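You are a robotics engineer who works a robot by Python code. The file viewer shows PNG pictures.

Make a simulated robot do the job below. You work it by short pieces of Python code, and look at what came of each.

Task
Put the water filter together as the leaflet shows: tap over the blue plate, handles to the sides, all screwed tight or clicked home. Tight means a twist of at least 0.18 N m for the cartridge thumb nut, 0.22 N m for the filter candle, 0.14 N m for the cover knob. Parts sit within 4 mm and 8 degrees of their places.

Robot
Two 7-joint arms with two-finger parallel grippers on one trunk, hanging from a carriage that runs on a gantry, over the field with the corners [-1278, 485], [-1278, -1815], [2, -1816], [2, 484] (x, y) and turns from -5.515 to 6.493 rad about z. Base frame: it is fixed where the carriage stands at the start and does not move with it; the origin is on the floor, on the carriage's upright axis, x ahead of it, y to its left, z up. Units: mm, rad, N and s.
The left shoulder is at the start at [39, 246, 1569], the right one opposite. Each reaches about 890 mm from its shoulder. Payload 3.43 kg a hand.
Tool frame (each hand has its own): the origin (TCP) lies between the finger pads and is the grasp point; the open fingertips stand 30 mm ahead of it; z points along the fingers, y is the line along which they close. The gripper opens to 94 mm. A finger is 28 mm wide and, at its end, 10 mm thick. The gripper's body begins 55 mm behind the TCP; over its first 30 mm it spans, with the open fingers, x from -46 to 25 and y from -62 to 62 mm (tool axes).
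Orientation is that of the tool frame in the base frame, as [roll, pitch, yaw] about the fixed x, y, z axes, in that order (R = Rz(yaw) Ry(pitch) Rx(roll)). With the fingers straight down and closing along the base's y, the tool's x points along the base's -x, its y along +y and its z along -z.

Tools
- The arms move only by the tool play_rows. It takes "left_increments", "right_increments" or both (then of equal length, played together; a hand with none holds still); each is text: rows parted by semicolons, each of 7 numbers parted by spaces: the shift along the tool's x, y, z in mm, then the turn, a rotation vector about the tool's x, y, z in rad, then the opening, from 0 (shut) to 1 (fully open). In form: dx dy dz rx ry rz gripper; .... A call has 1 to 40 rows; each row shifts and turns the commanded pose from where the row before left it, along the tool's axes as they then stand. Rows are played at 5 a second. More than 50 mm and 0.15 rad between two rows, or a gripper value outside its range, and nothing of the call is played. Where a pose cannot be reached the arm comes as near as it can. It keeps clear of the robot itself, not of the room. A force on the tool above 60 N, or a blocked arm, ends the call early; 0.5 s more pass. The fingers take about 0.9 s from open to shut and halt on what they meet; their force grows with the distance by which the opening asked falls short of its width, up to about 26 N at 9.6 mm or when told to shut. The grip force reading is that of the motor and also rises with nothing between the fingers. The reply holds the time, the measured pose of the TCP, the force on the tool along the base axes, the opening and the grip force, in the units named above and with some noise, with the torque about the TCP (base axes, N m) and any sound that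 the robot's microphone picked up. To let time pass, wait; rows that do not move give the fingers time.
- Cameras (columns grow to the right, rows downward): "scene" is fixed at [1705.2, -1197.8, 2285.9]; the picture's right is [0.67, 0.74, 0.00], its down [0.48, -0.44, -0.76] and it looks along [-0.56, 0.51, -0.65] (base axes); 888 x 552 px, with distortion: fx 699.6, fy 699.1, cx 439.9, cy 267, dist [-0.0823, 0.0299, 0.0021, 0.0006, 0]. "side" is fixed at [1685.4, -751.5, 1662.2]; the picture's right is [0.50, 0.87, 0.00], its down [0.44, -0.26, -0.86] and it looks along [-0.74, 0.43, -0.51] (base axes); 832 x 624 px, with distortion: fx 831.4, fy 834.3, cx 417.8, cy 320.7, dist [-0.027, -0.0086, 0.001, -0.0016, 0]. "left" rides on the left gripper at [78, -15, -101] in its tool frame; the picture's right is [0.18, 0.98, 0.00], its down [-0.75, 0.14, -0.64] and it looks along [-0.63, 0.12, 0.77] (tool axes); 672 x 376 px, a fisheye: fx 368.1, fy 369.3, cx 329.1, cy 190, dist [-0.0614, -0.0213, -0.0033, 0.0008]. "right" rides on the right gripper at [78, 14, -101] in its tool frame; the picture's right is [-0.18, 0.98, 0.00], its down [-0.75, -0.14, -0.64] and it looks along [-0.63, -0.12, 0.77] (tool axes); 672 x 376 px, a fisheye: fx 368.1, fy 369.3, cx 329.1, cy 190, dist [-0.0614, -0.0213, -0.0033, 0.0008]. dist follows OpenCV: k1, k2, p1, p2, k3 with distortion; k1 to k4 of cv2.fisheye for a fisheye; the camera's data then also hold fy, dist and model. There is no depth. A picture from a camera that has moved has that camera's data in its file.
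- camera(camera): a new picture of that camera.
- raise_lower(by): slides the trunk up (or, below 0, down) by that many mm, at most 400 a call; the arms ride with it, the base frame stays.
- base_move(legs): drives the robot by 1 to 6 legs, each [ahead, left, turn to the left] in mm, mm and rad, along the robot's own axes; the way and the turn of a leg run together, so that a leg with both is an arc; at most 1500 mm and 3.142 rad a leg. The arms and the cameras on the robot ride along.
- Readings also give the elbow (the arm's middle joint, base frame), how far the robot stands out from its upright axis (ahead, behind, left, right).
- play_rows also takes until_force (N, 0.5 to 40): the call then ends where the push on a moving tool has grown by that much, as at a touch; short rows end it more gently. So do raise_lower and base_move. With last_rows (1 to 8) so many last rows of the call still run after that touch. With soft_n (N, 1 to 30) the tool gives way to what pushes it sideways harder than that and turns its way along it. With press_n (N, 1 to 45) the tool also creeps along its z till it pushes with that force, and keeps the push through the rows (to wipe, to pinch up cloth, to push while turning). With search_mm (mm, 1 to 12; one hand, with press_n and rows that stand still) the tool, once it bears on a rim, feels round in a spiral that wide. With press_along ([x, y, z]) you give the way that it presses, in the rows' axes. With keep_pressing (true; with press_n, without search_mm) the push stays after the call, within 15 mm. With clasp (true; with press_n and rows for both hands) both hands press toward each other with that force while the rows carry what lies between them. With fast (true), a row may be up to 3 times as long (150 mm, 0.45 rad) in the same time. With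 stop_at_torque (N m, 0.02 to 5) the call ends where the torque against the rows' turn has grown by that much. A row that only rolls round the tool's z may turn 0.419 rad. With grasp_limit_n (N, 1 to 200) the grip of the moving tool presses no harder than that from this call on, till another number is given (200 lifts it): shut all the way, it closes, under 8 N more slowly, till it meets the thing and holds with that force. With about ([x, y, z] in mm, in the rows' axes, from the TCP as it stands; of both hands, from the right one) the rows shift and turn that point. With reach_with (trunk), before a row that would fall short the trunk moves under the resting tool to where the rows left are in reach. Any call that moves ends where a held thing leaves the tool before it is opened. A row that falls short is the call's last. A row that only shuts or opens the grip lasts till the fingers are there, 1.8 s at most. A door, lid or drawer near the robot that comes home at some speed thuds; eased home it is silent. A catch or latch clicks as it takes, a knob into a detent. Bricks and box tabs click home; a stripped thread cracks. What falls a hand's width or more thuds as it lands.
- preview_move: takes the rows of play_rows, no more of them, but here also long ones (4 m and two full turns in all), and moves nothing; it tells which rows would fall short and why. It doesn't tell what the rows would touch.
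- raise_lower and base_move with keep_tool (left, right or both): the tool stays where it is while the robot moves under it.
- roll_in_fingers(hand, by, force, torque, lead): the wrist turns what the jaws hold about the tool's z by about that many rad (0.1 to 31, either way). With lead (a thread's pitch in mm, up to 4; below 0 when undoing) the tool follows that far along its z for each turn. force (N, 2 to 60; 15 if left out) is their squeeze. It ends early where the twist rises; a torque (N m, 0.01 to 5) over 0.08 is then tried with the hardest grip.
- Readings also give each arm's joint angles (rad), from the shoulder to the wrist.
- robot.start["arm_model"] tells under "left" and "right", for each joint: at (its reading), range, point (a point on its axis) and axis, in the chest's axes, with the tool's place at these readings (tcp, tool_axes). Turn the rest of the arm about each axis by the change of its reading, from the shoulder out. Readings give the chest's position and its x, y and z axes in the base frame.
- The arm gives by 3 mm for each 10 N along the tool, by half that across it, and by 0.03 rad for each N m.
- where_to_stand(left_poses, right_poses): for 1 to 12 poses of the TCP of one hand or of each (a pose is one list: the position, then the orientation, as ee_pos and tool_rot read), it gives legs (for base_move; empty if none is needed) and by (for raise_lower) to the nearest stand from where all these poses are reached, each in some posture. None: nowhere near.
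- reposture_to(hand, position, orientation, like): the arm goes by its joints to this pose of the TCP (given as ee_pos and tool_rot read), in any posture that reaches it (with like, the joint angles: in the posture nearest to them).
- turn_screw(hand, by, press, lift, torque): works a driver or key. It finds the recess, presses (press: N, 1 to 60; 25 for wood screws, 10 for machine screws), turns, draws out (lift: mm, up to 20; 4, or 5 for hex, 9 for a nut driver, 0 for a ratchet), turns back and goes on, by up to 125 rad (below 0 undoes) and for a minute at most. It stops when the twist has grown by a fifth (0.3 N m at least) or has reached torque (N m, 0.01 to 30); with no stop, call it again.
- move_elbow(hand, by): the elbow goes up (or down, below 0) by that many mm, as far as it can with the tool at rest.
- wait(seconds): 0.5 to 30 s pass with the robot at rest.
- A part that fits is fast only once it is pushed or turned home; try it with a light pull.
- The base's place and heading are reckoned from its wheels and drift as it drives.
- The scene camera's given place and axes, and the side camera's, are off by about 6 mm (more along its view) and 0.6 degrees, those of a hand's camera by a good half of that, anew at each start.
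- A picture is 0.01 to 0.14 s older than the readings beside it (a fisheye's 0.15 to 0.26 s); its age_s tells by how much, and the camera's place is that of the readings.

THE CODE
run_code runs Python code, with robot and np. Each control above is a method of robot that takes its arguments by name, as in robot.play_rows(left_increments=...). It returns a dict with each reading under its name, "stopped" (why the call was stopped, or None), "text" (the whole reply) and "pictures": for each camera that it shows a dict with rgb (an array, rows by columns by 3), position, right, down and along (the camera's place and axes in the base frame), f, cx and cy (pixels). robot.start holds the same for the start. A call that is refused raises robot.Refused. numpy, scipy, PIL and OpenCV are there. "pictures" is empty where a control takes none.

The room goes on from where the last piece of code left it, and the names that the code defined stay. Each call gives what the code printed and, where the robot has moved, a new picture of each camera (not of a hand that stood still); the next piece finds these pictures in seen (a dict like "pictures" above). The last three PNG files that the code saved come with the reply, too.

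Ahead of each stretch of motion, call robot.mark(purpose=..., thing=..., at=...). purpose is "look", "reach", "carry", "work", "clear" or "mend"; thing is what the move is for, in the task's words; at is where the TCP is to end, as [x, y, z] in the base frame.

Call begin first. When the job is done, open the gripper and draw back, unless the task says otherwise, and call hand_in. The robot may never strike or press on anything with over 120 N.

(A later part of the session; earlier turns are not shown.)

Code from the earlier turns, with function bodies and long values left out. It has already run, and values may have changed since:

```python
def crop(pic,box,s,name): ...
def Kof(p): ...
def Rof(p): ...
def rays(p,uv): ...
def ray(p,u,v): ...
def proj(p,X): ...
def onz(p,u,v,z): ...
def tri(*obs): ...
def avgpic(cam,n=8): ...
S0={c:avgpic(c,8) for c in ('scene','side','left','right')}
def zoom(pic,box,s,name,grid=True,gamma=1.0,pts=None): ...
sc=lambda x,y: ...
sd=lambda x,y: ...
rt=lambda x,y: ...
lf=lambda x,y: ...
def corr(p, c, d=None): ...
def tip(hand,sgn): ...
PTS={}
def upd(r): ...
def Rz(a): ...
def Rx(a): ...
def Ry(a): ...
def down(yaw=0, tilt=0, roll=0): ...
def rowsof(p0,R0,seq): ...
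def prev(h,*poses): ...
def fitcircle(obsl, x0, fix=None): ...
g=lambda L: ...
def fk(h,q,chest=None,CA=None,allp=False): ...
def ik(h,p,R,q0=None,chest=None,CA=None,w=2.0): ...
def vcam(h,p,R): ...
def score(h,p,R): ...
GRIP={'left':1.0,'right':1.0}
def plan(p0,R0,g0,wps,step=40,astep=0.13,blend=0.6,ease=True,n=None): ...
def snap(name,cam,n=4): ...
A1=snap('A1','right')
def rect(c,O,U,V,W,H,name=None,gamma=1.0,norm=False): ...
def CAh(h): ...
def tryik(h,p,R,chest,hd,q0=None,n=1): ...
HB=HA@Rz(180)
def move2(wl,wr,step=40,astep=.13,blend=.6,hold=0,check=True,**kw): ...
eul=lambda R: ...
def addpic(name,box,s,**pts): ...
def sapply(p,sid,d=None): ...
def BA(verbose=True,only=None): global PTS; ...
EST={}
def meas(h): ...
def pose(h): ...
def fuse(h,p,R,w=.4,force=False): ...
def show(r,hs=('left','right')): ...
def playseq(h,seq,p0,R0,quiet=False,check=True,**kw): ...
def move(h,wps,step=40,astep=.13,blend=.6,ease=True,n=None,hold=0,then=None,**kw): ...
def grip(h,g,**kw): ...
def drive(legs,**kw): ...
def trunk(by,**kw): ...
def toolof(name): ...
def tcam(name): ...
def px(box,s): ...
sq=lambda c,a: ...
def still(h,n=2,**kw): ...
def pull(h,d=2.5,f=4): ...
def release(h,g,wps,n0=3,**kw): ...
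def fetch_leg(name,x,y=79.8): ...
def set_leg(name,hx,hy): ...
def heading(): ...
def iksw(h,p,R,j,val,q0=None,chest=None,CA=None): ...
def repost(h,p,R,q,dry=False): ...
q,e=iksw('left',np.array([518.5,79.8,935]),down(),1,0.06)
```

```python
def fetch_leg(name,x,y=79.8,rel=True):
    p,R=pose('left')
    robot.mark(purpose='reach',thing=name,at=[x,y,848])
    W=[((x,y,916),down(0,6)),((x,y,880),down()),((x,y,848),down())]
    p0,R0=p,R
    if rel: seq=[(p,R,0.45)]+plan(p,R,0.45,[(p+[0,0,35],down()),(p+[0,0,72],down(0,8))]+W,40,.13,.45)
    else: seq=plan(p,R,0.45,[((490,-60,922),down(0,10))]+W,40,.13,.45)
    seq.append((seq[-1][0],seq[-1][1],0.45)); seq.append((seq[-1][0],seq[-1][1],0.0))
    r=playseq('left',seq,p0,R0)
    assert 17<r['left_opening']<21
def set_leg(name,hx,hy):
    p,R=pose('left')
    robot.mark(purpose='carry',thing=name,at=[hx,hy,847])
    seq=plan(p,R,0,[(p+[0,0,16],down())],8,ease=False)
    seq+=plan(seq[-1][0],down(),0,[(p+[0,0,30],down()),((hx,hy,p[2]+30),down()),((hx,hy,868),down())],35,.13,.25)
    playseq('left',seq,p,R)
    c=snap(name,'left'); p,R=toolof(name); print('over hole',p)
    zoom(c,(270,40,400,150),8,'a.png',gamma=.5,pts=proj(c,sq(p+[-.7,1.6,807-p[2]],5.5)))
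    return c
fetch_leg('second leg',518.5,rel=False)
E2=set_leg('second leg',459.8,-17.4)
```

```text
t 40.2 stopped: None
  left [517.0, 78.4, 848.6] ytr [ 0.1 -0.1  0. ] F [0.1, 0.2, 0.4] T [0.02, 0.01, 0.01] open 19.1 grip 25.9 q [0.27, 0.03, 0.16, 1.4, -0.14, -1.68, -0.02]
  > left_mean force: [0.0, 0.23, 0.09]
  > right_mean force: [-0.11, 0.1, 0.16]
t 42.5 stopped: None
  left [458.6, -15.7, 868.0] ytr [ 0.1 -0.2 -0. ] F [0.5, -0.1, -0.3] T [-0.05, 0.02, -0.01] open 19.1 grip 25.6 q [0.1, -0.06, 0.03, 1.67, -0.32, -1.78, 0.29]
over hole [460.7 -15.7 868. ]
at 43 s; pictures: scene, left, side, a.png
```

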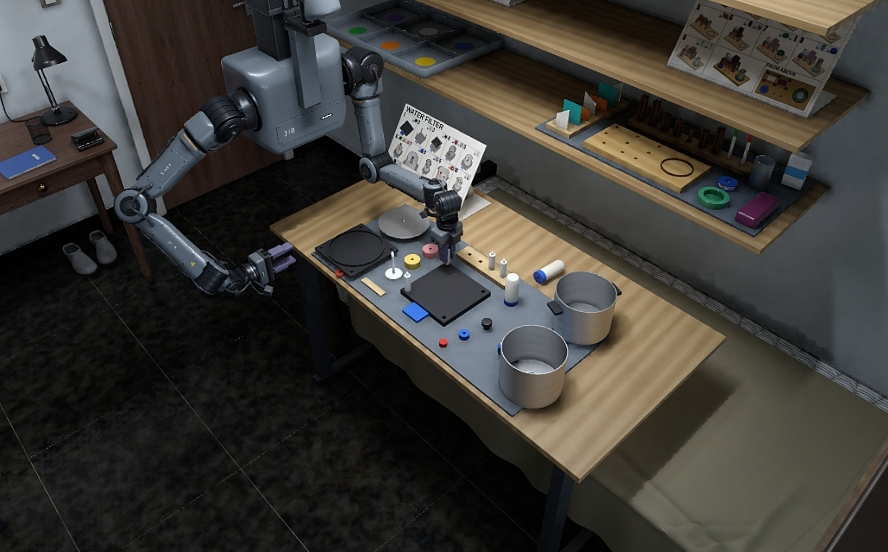

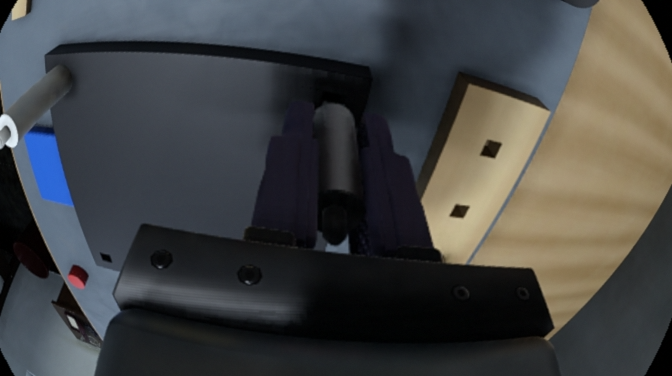

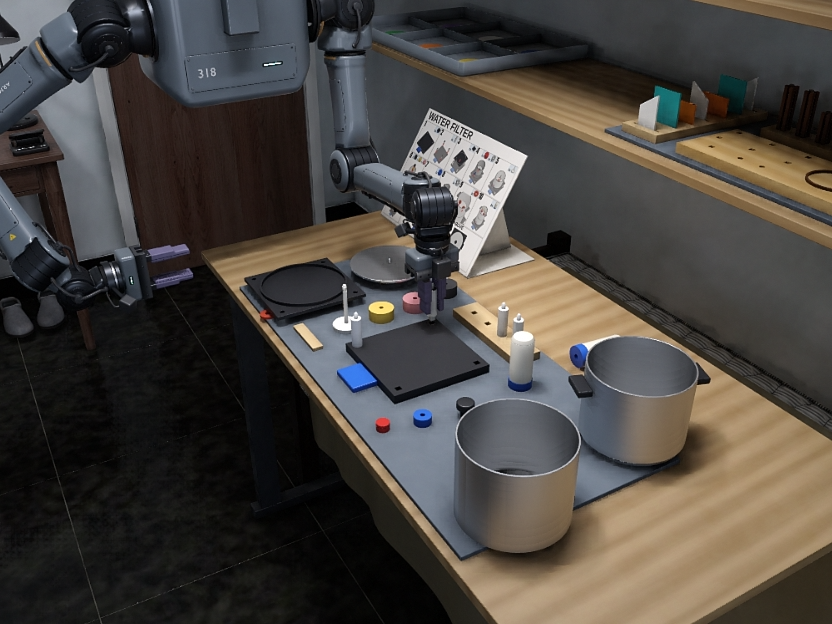

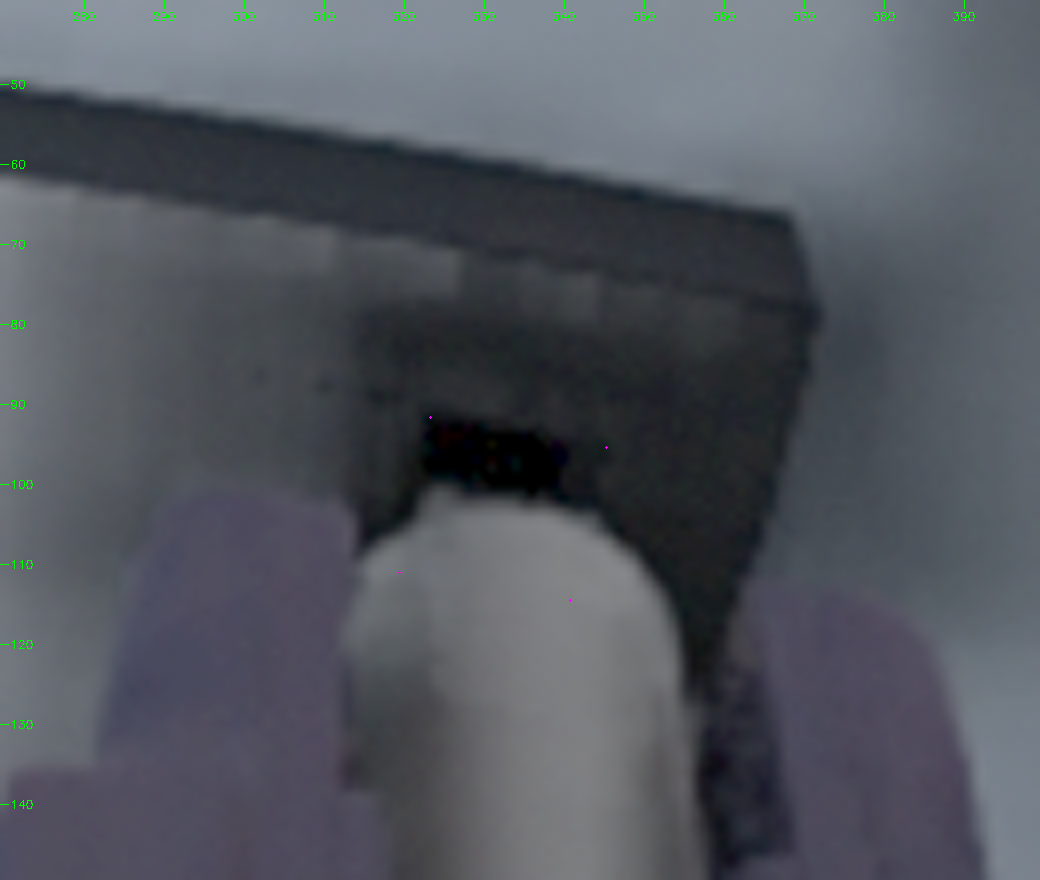

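```python
def press_leg(name,d=(0,0)):
    p,R=pose('left')
    robot.mark(purpose='work',thing=name,at=[p[0],p[1],847])
    if np.hypot(*d)>.5: move('left',[(p+[d[0],d[1],-5],down())],step=3,quiet=True)
    r=still('left',3,press_n=18,search_mm=3)
    assert r['left_ee_pos'][2]<851 and 'snap' in r['text']
    r=pull('left'); assert r['stopped']
press_leg('second leg')
fetch_leg('third leg',569.2,80.2)
E3=set_leg('third leg',625.6,-183.2)
```

```text
t 45.2 stopped: stopped in row 3 (left hand): it sank and bears again, or is held from two sides; the commanded pose is now the measured one
  left [458.9, -17.3, 848.3] ytr [ 0.1 -0.2  0. ] F [-0.8, 0.5, -0.1] T [0.04, -0.02, -0.02] open 19.1 grip 25.8 q [0.09, -0.05, 0.02, 1.63, -0.31, -1.73, 0.29]
  > left_mean force: [-1.1, -0.16, 3.29]
  > right_mean force: [0.16, 0.12, 0.02]
  > the left tool went since the first touch: [-0.3, 0.3, -0.7]
  > heard: snap
pull: dz 0.0 [-0.8, -0.8, -0.3] None stopped in row 3 (left hand): the force on the tool changed by as much as was asked; the commanded pose now lies on the row's line, as far along as the tool got None
t 50.4 stopped: None
  left [568.6, 80.9, 848.0] ytr [ 0.  -0.1 -0. ] F [0.2, -0.5, 0.0] T [-0.02, 0.01, 0.0] open 19.1 grip 25.9 q [0.44, 0.06, 0.16, 1.16, -0.29, -1.61, 0.12]
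  > left_mean force: [0.1, 0.04, 0.12]
  > right_mean force: [-0.02, 0.07, -0.01]
t 53.3 stopped: None
  left [623.5, -182.8, 870.8] ytr [ 0.  -0.1 -0. ] F [0.3, 0.2, 0.3] T [-0.01, 0.01, 0.02] open 19.1 grip 25.7 q [0.77, -0.22, -0.23, 0.66, -0.07, -1.45, 0.39]
over hole [ 625.  -181.1  870.3]
at 53 s; pictures: scene, left, side, a.png
```

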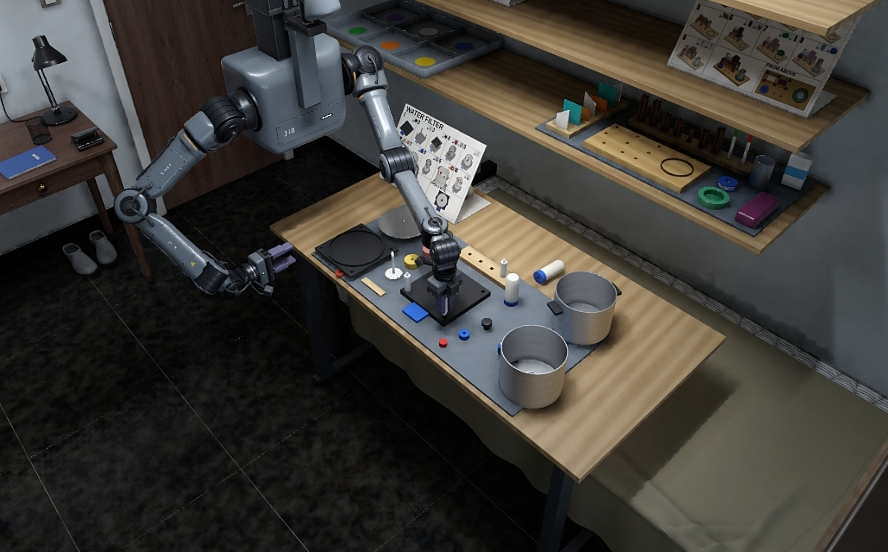

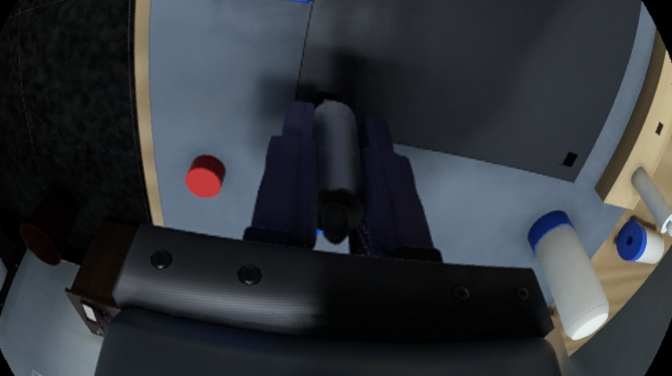

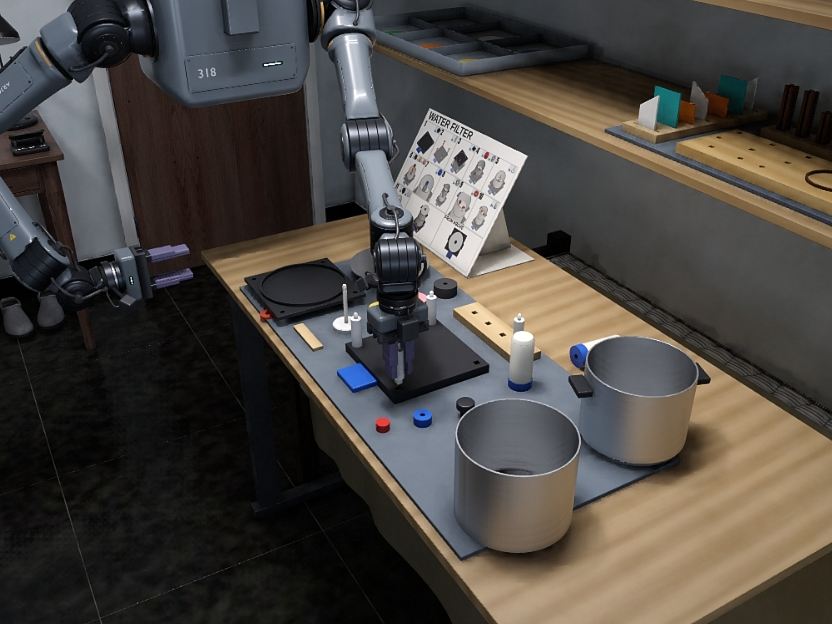

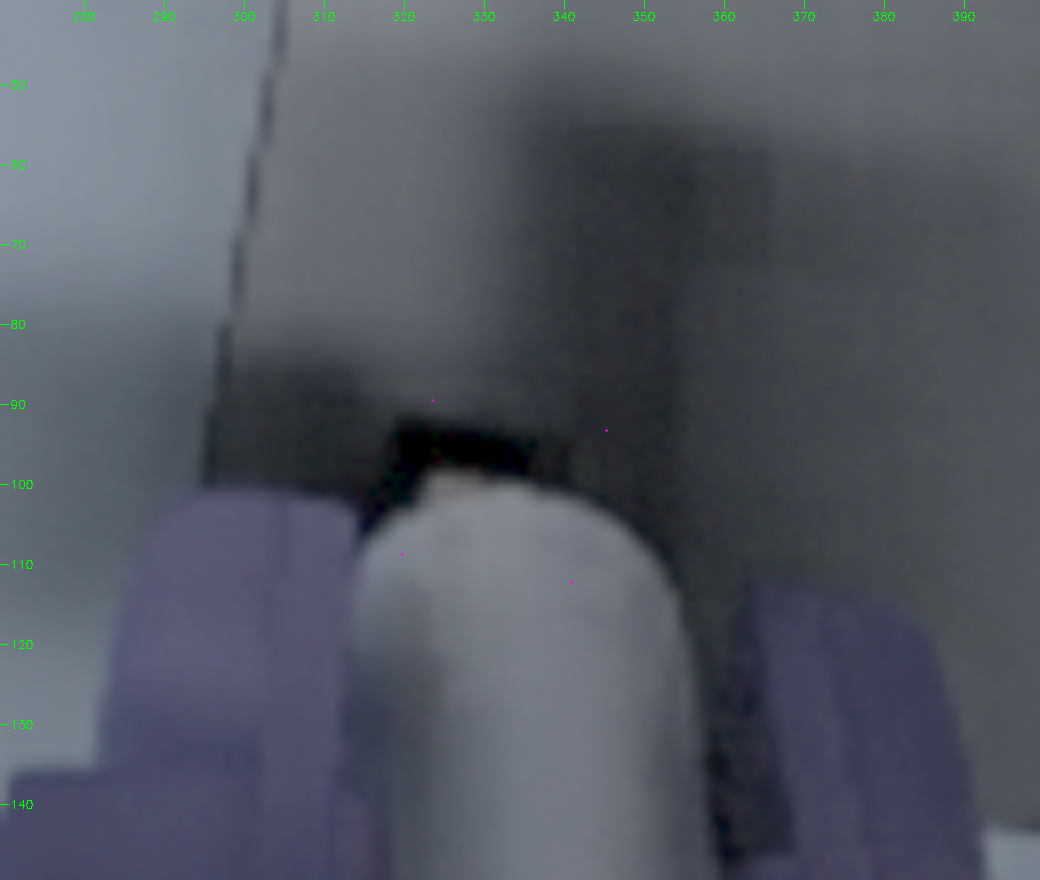

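```python
press_leg('third leg',(1.5,-2.0))
fetch_leg('fourth leg',619.5,80)
E4=set_leg('fourth leg',626,-18.2)
```

```text
t 57.5 stopped: stopped in row 3 (left hand): it sank and bears again, or is held from two sides; the commanded pose is now the measured one
  left [625.9, -184.2, 847.3] ytr [ 0. -0.  0.] F [3.0, -0.3, 0.7] T [-0.05, -0.02, 0.01] open 19.1 grip 25.5 q [0.82, -0.23, -0.23, 0.51, -0.05, -1.35, 0.38]
  > left_mean force: [-2.97, 1.15, 7.27]
  > right_mean force: [-0.06, -0.02, -0.18]
  > the left tool went since the first touch: [-1.2, 0.8, -10.8]
  > heard: snap
pull: dz 0.0 [3.8, -1.4, -1.9] None stopped in row 3 (left hand): the force on the tool changed by as much as was asked; the commanded pose now lies on the row's line, as far along as the tool got None
t 63.0 stopped: None
  left [617.9, 79.9, 847.9] ytr [ 0.1 -0.5  0.1] F [0.7, -0.4, -0.5] T [0.0, 0.0, 0.01] open 19.1 grip 26.0 q [0.63, 0.09, 0.09, 0.86, -0.2, -1.5, 0.08]
  > left_mean force: [0.14, -0.11, -0.13]
  > right_mean force: [0.05, -0.1, -0.19]
t 64.9 stopped: None
  left [626.8, -18.8, 868.0] ytr [ 0.1 -0.  -0.1] F [-0.1, 1.2, -1.2] T [0.03, 0.01, -0.01] open 19.1 grip 26.0 q [0.64, -0.02, -0.03, 0.91, -0.13, -1.55, 0.18]
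over hole [626.4 -17.5 868.1]
at 65 s; pictures: scene, left, side, a.png
```

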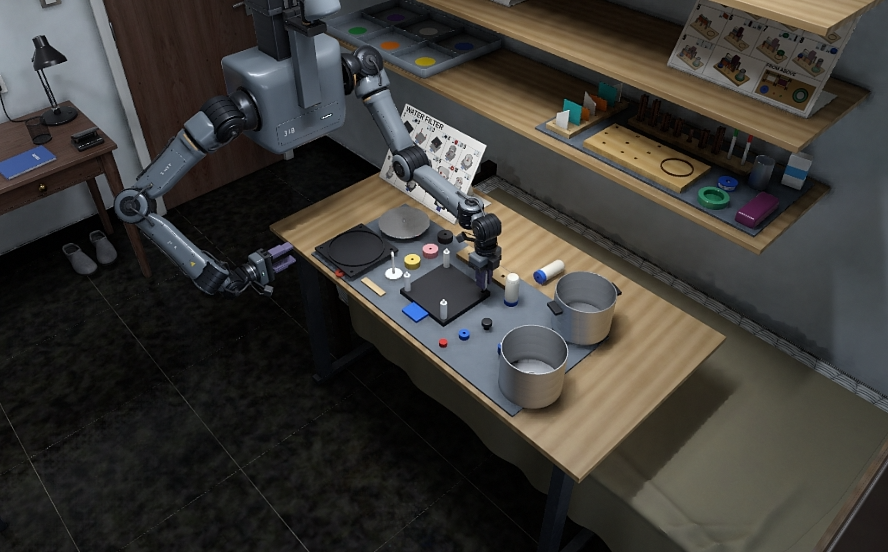

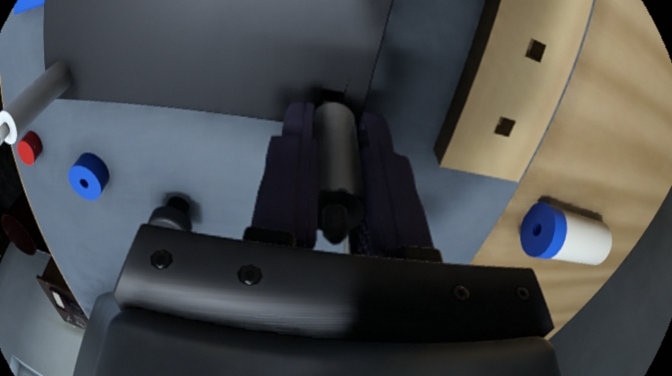

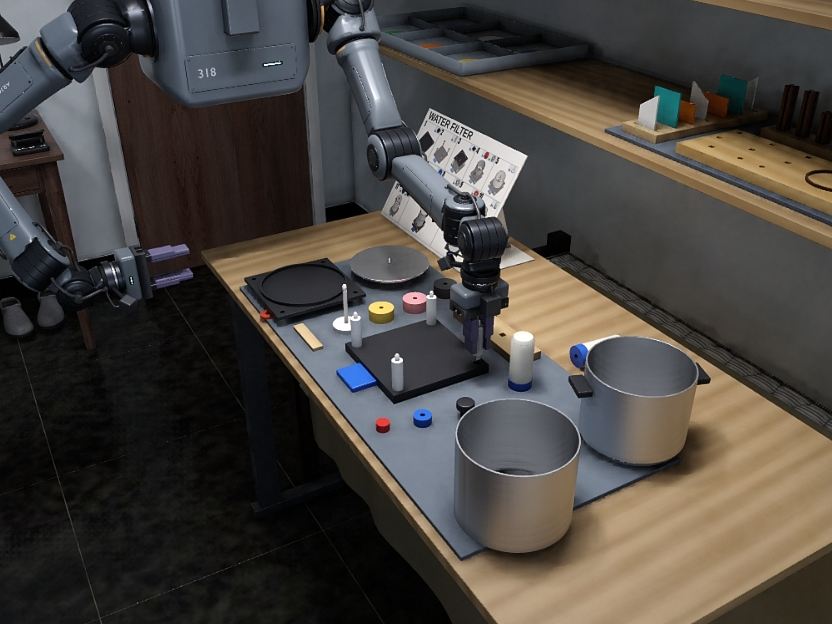

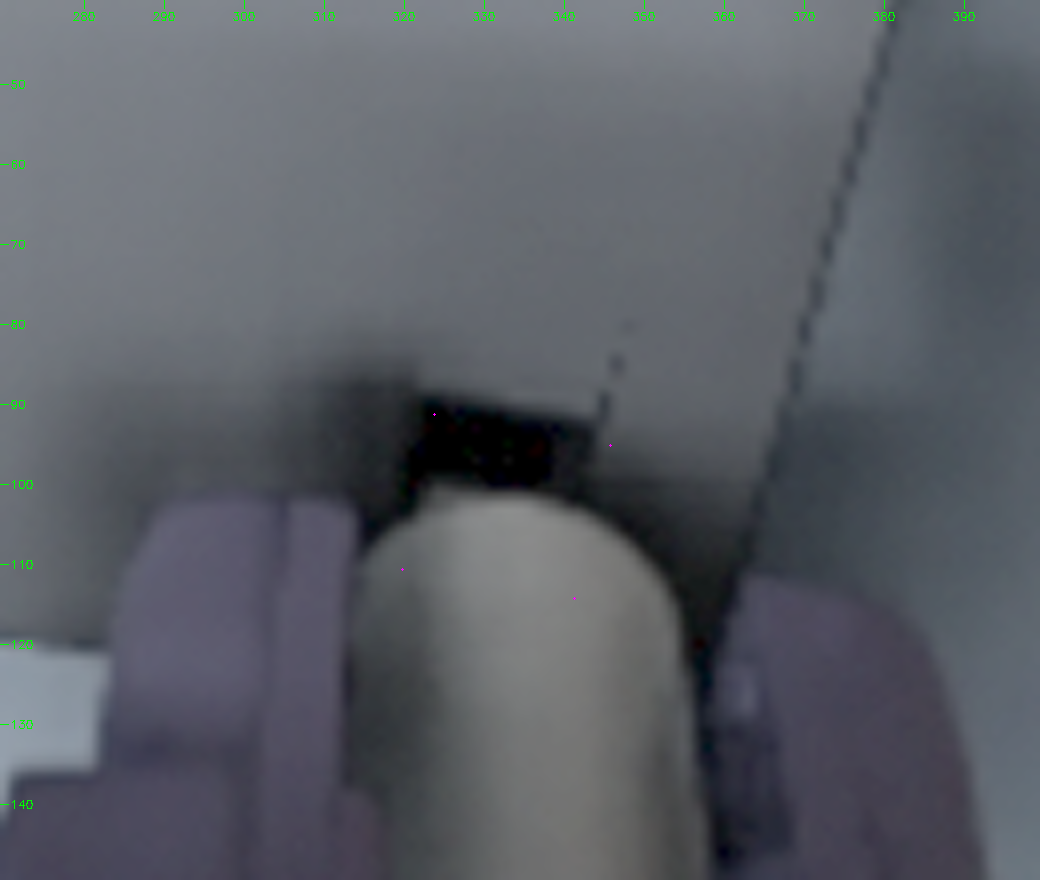

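```python
press_leg('fourth leg',(-1.1,-0.5))
def move2(wl,wr,step=40,astep=.13,blend=.6,hold=0,check=True,pre=None,**kw):
    pl,Rl=pose('left');pr_,Rr=pose('right')
    gl,gr=(GRIP['left'],GRIP['right']) if pre is None else [GRIP[h] if g is None else g for h,g in zip(('left','right'),pre)]
    a=plan(pl,Rl,gl,wl,step,astep,blend);b=plan(pr_,Rr,gr,wr,step,astep,blend)
    n=max(len(a),len(b))
    a=plan(pl,Rl,gl,wl,step,astep,blend,n=n);b=plan(pr_,Rr,gr,wr,step,astep,blend,n=n)
    if pre is not None: a=[(pl,Rl,gl)]+a; b=[(pr_,Rr,gr)]+b
    a+=[a[-1]]*hold;b+=[b[-1]]*hold
    rows=dict(left_increments=rowsof(pl,Rl,a),right_increments=rowsof(pr_,Rr,b))
    if check:
        pv=robot.preview_move(**rows)
        if 'every row is in reach' not in pv['text']:
            print('NOT PLAYED:',pv['text']); raise RuntimeError('unreachable')
    r=upd(robot.play_rows(**rows,**kw)); GRIP['left']=a[-1][2];GRIP['right']=b[-1][2]
    fuse('left',*a[-1][:2],force=bool(r['stopped']));fuse('right',*b[-1][:2],force=bool(r['stopped']))
    show(r)
    if r['stopped'] and 'until_force' not in kw: raise RuntimeError('stopped')
    return r
p,R=pose('left')
robot.mark(purpose='reach',thing='stand top',at=[189,-350,809])
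r=move2([(p+[0,0,75],down(0,4)),((535,-85,985),down(0,20),0.0)],[((189,-420,830),HB),((189,-350,809),HB,0.26)],pre=(0.45,None),blend=.5)
F1=snap('F1','right',8); F1l=snap('F1l','left'); F1side=snap('F1side','side')
zoom(F1,(230,0,560,280),4,'a.png',gamma=.5)
zoom(F1side,(160,250,340,350),7,'b.png',gamma=.6)
```

```text
t 68.0 stopped: stopped in row 3 (left hand): it sank and bears again, or is held from two sides; the commanded pose is now the measured one
  left [625.1, -17.4, 847.9] ytr [ 0.3 -0.3  0.1] F [-1.9, -0.2, 1.8] T [-0.02, -0.02, 0.01] open 19.1 grip 26.0 q [0.66, -0.02, -0.04, 0.83, -0.13, -1.49, 0.18]
  > left_mean force: [-0.77, -0.21, 3.55]
  > right_mean force: [0.05, -0.01, -0.1]
  > the left tool went since the first touch: [0.5, -0.1, -0.8]
  > heard: snap
pull: dz 0.0 [-0.4, -0.1, -0.6] None stopped in row 4 (left hand): the force on the tool changed by as much as was asked; the commanded pose now lies on the row's line, as far along as the tool got None
t 71.8 stopped: None
  left [534.2, -87.6, 985.0] ytr [ 0.1 20.1  0.1] F [0.6, 0.1, 0.4] T [0.0, 0.01, 0.03] open 0.0 grip 20.2 q [0.24, 0.02, -0.26, 1.82, -0.1, -1.7, 0.36]
  right [190.3, -352.6, 808.3] ytr [-179.9   -0.3  -89.9] F [1.0, -0.2, 0.4] T [-0.02, 0.01, -0.01] open 23.7 grip 0.1 q [-0.07, 0.71, -0.83, 1.35, -0.92, 0.86, -1.89]
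at 72 s; pictures: scene, right, left, side, a.png, b.png
```

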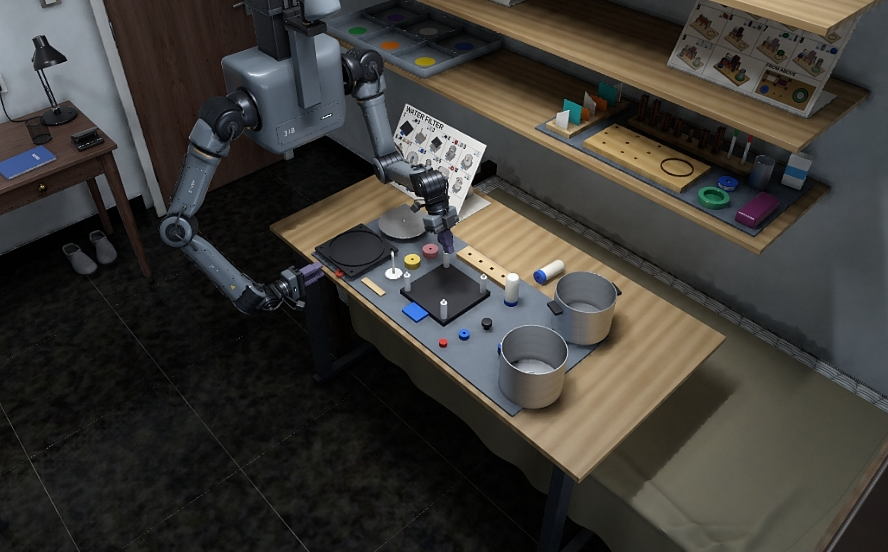

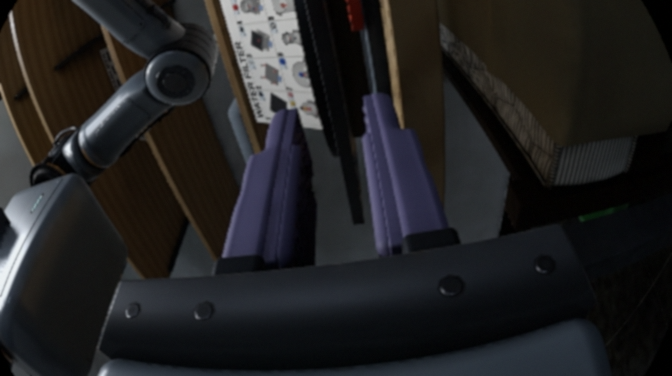

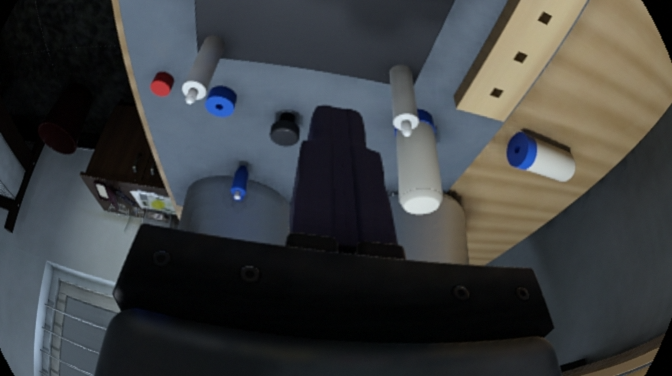

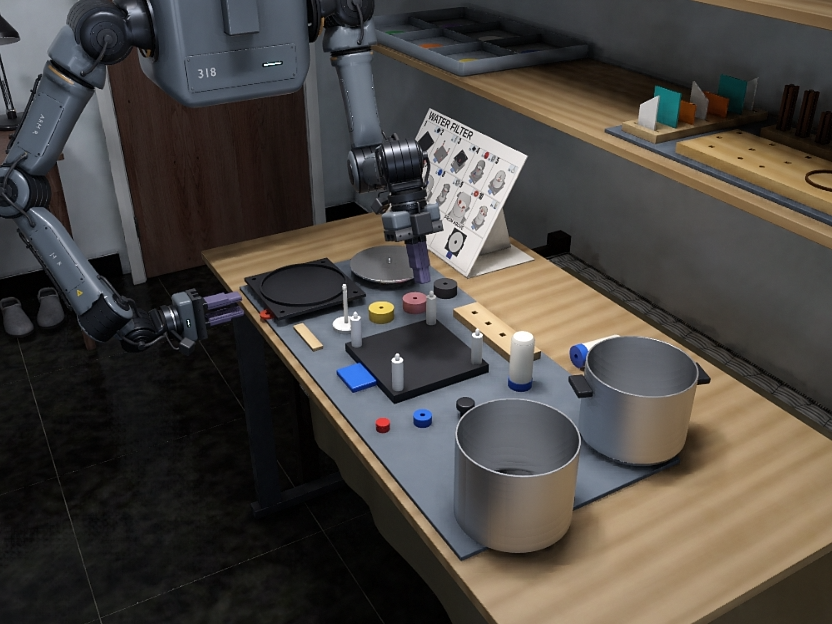

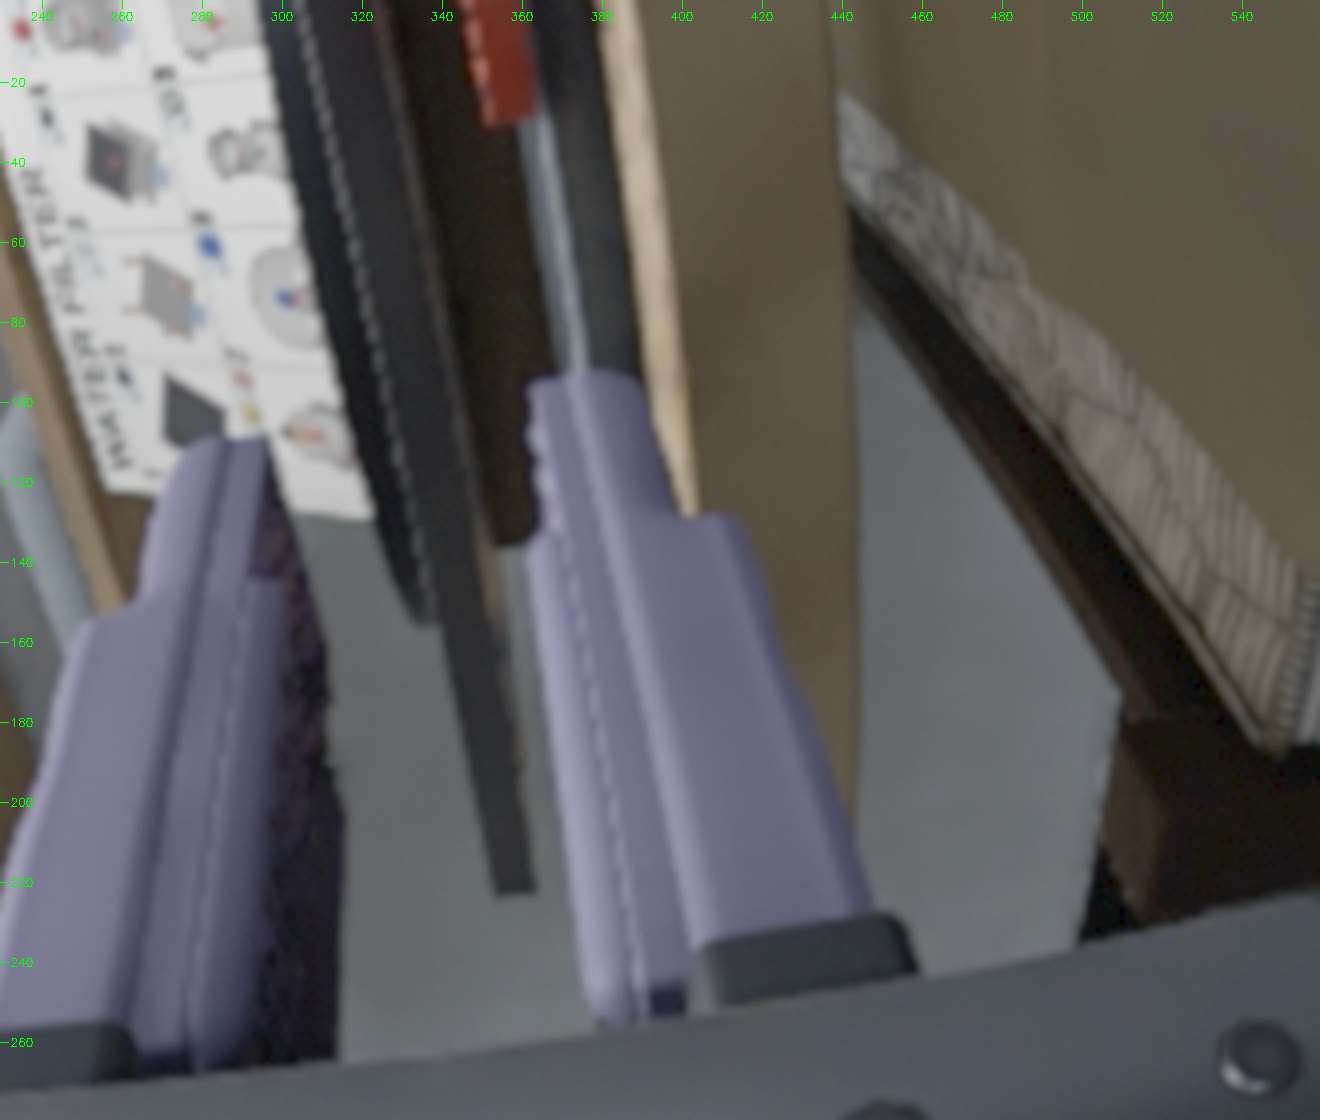

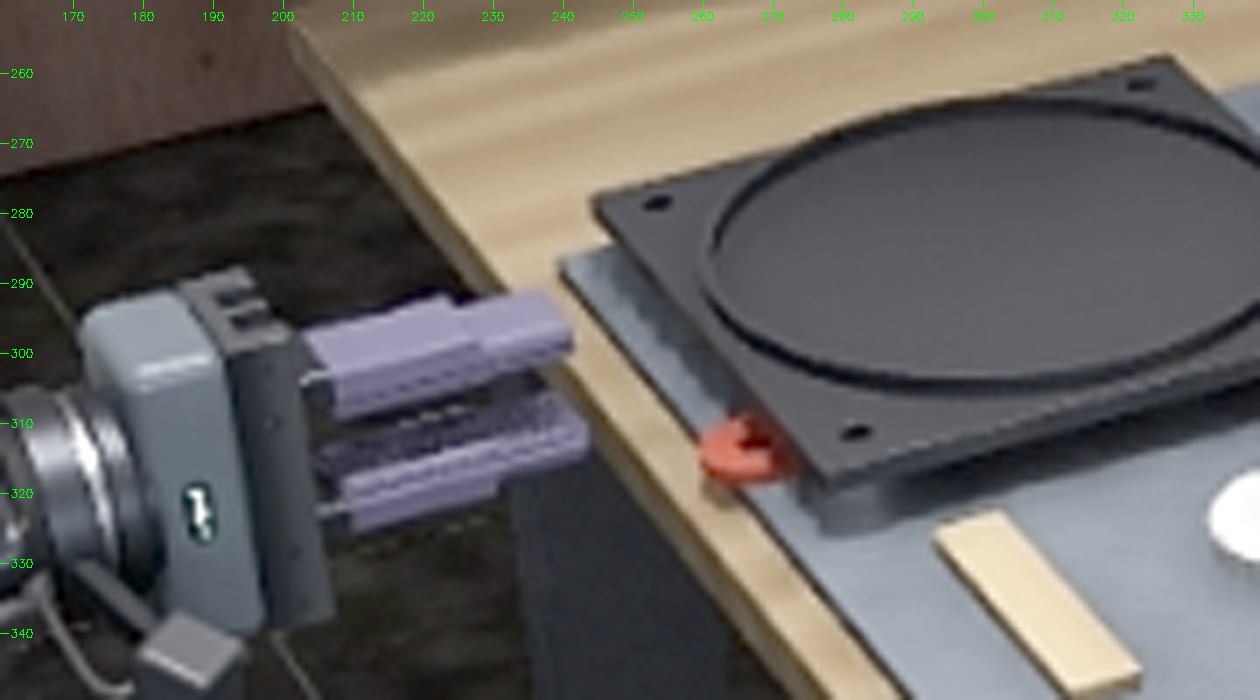

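```python
def onax(p,u,v,ax,val):
    d=ray(p,u,v); o=np.array(p['position'],float); return o+d*(val-o[ax])/d[ax]
f=px((230,0),4)
print(F1['position'],toolof('F1')[0])
for n,u,y in [('corner top',(496,897),-276.5),('corner bot',(536,894),-276.5),('edge top',(358,250),-276.5),('edge bot',(415,245),-276.5),('ring top',(298,200),-267),('mat top',(572,250),-290),('mat bot',(625,245),-290),('table top',(668,240),-303),('table bot',(845,240),-303),('washer top',(470,60),-292),('washer bot',(534,55),-292),('block end',(497,546),-235)]:
    print(n,onax(F1,*f(*u),1,y))
T=tcam('F1')
for n,u in [('tip in',(530,382)),('tip out',(640,380)),('step in',(680,515)),('step out',(738,518)),('root out',(873,912)),('pad in',(530,550)),('root in',(587,1000)),('up tip in',(268,440)),('up tip out',(190,450)),('up step',(138,605)),('up step out',(88,620)),('up pad',(280,585))]:
    print(n,onax(T,*f(*u),0,14),onax(T,*f(*u),0,11))
# platform pose from fixed cams
SC=corr(S0['scene'],'scene'); SD=corr(S0['side'],'side')
f2=px((160,250),7)
for u in [(657,203),(1141,84),(856,432)]: print(onz(SD,*f2(*u),810.5))
f3=px((232,235),6.5); print(onz(SD,*f3(802,372),810.5))
print(onz(A1,370.5,62.5,810.5),onz(A1,346,72,810.5))
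```

```text
[ 264.5 -447.9  794.1] [ 189.8 -352.1  807. ]
corner top [  91.  -276.5  809.9]
corner bot [  90.4 -276.5  803.3]
edge top [ 203.8 -276.5  810.3]
edge bot [ 203.2 -276.5  803.4]
ring top [ 208.9 -267.   817.4]
mat top [ 204.5 -290.   785.2]
mat bot [ 204.2 -290.   779.1]
table top [ 209.2 -303.   775.7]
table bot [ 207.  -303.   756.3]
washer top [ 229.4 -292.   792.8]
washer bot [ 228.9 -292.   786. ]
block end [ 132.2 -235.   801.6]
tip in [14.  14.3 30.2] [11.  14.4 36.5]
tip out [14.  24.5 27.2] [11.  25.  33.3]
step in [14.  24.1  2.4] [11.  24.7  7.3]
step out [14.  28.5  0.8] [11.  29.3  5.6]
root out [ 14.   28.6 -41.5] [ 11.   29.4 -38.8]
pad in [14.  12.1  0.4] [11.  12.   5.2]
root in [ 14.   12.1 -44.7] [ 11.   12.  -42.2]
up tip in [ 14.  -10.8  27.2] [ 11.  -12.   33.3]
up tip out [ 14.  -18.6  28.2] [ 11.  -20.2  34.4]
up step [ 14.  -19.7   1.9] [ 11.  -21.4   6.8]
up step out [ 14.  -23.9   1. ] [ 11.  -25.8   5.8]
up pad [14.  -7.8  1.2] [11.  -8.8  6. ]
[ 108.  -260.1  810.5]
[108.  -94.5 810.5]
[ 273.2 -259.9  810.5]
[273.5 -93.8 810.5]
[ 276.7 -259.7  810.5] [ 291.9 -275.6  810.5]
at 72 s; pictures: none, as the robot has not moved
```

```python
EST['right']=(toolof('F1')[0],pose('right')[1])
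robot.mark(purpose='reach',thing='stand top',at=[190.4,-272,814.5])
r=move('right',[((190.4,-325,814.5),HB),((190.4,-300,814.5),HB)],step=14)
F2=snap('F2','right',6)
zoom(F2,(230,0,500,280),4,'a.png',gamma=.5)
```

```text
t 73.5 stopped: None
  right [191.0, -298.4, 817.2] ytr [-179.8   -0.1  -90.3] F [-0.6, -0.2, -0.1] T [-0.01, 0.02, 0.01] open 23.7 grip 0.1 q [-0.11, 0.63, -0.78, 1.41, -0.9, 0.74, -1.84]
at 73 s; pictures: scene, right, side, a.png
```

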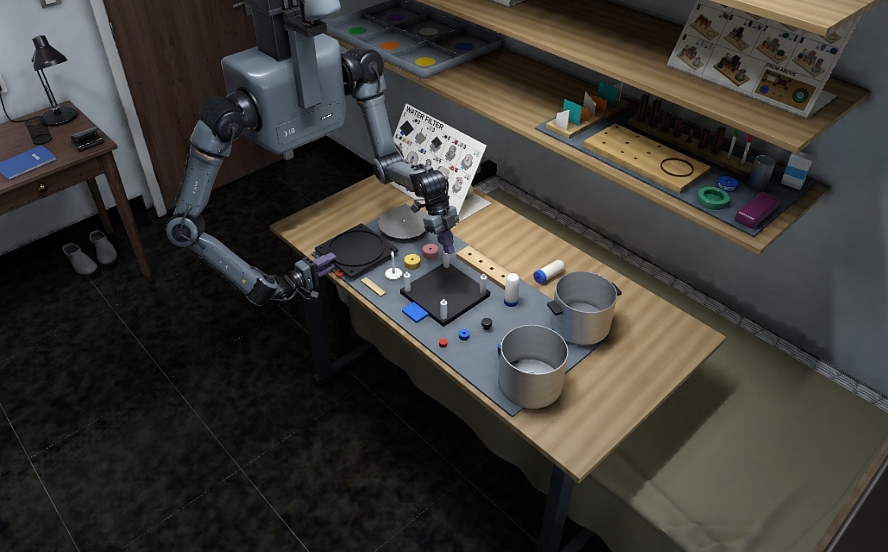

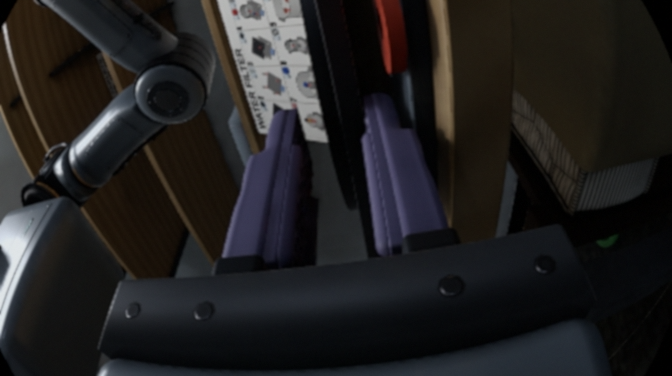

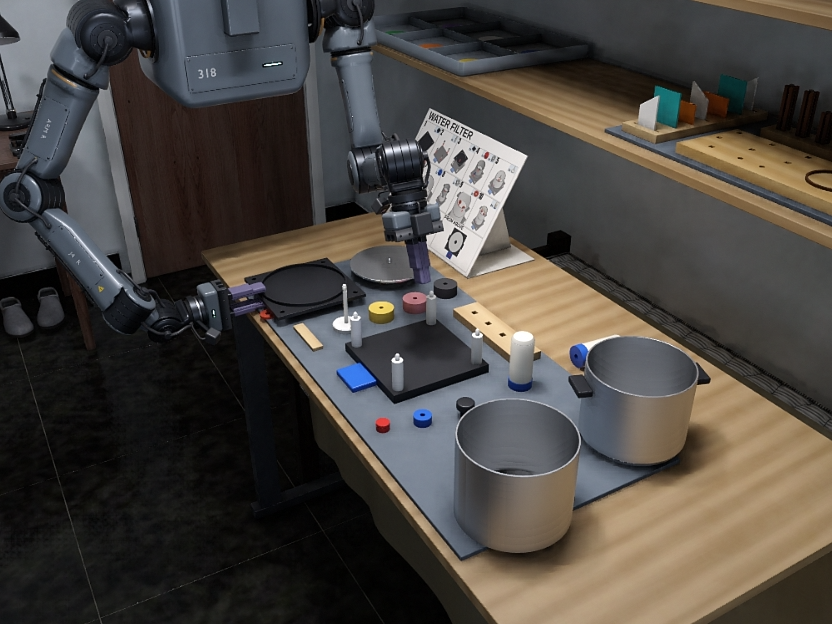

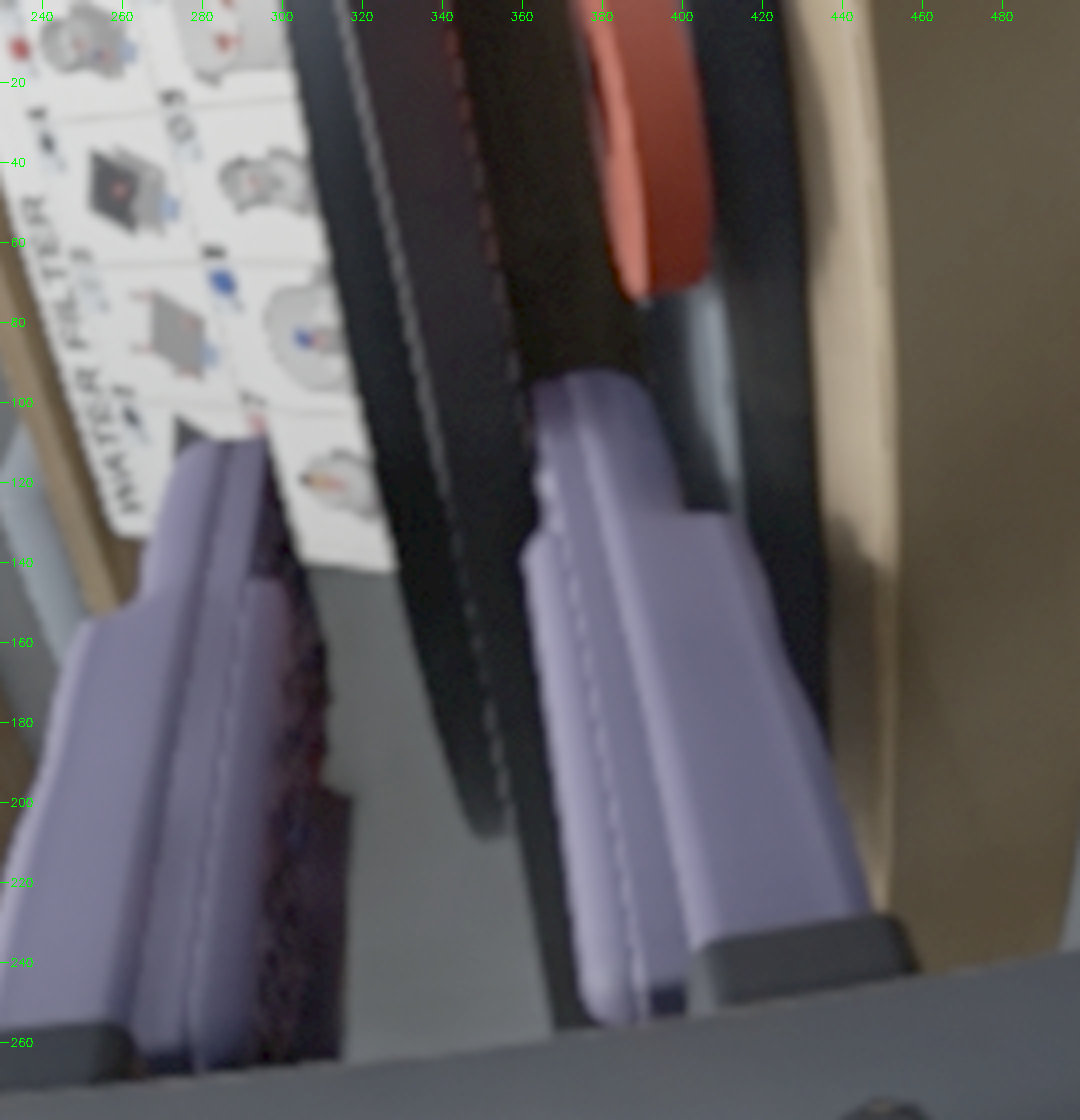

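```python
p,R=pose('right'); print(p)
r=move('right',[(p+[0,8,-1.6],HB),(p+[0,26,-1.6],HB)],step=5,until_force=3)
F3=snap('F3','right',6)
zoom(F3,(230,0,500,280),4,'a.png',gamma=.5)
if not r['stopped']:
    r=grip('right',0.0)
    F4=snap('F4','right',6)
    zoom(F4,(230,0,500,280),4,'b.png',gamma=.5)
```

```text
[ 191.  -298.4  817.2]
t 74.8 stopped: stopped in row 4 (right hand): the force on the tool changed by as much as was asked; the commanded pose now lies on the row's line, as far along as the tool got
  right [189.3, -291.2, 814.8] ytr [179.8   0.3 -89.8] F [-0.3, -0.8, 0.4] T [0.0, 0.02, 0.03] open 23.7 grip 0.3 q [-0.12, 0.62, -0.78, 1.42, -0.88, 0.72, -1.82]
at 75 s; pictures: scene, right, side, a.png
```

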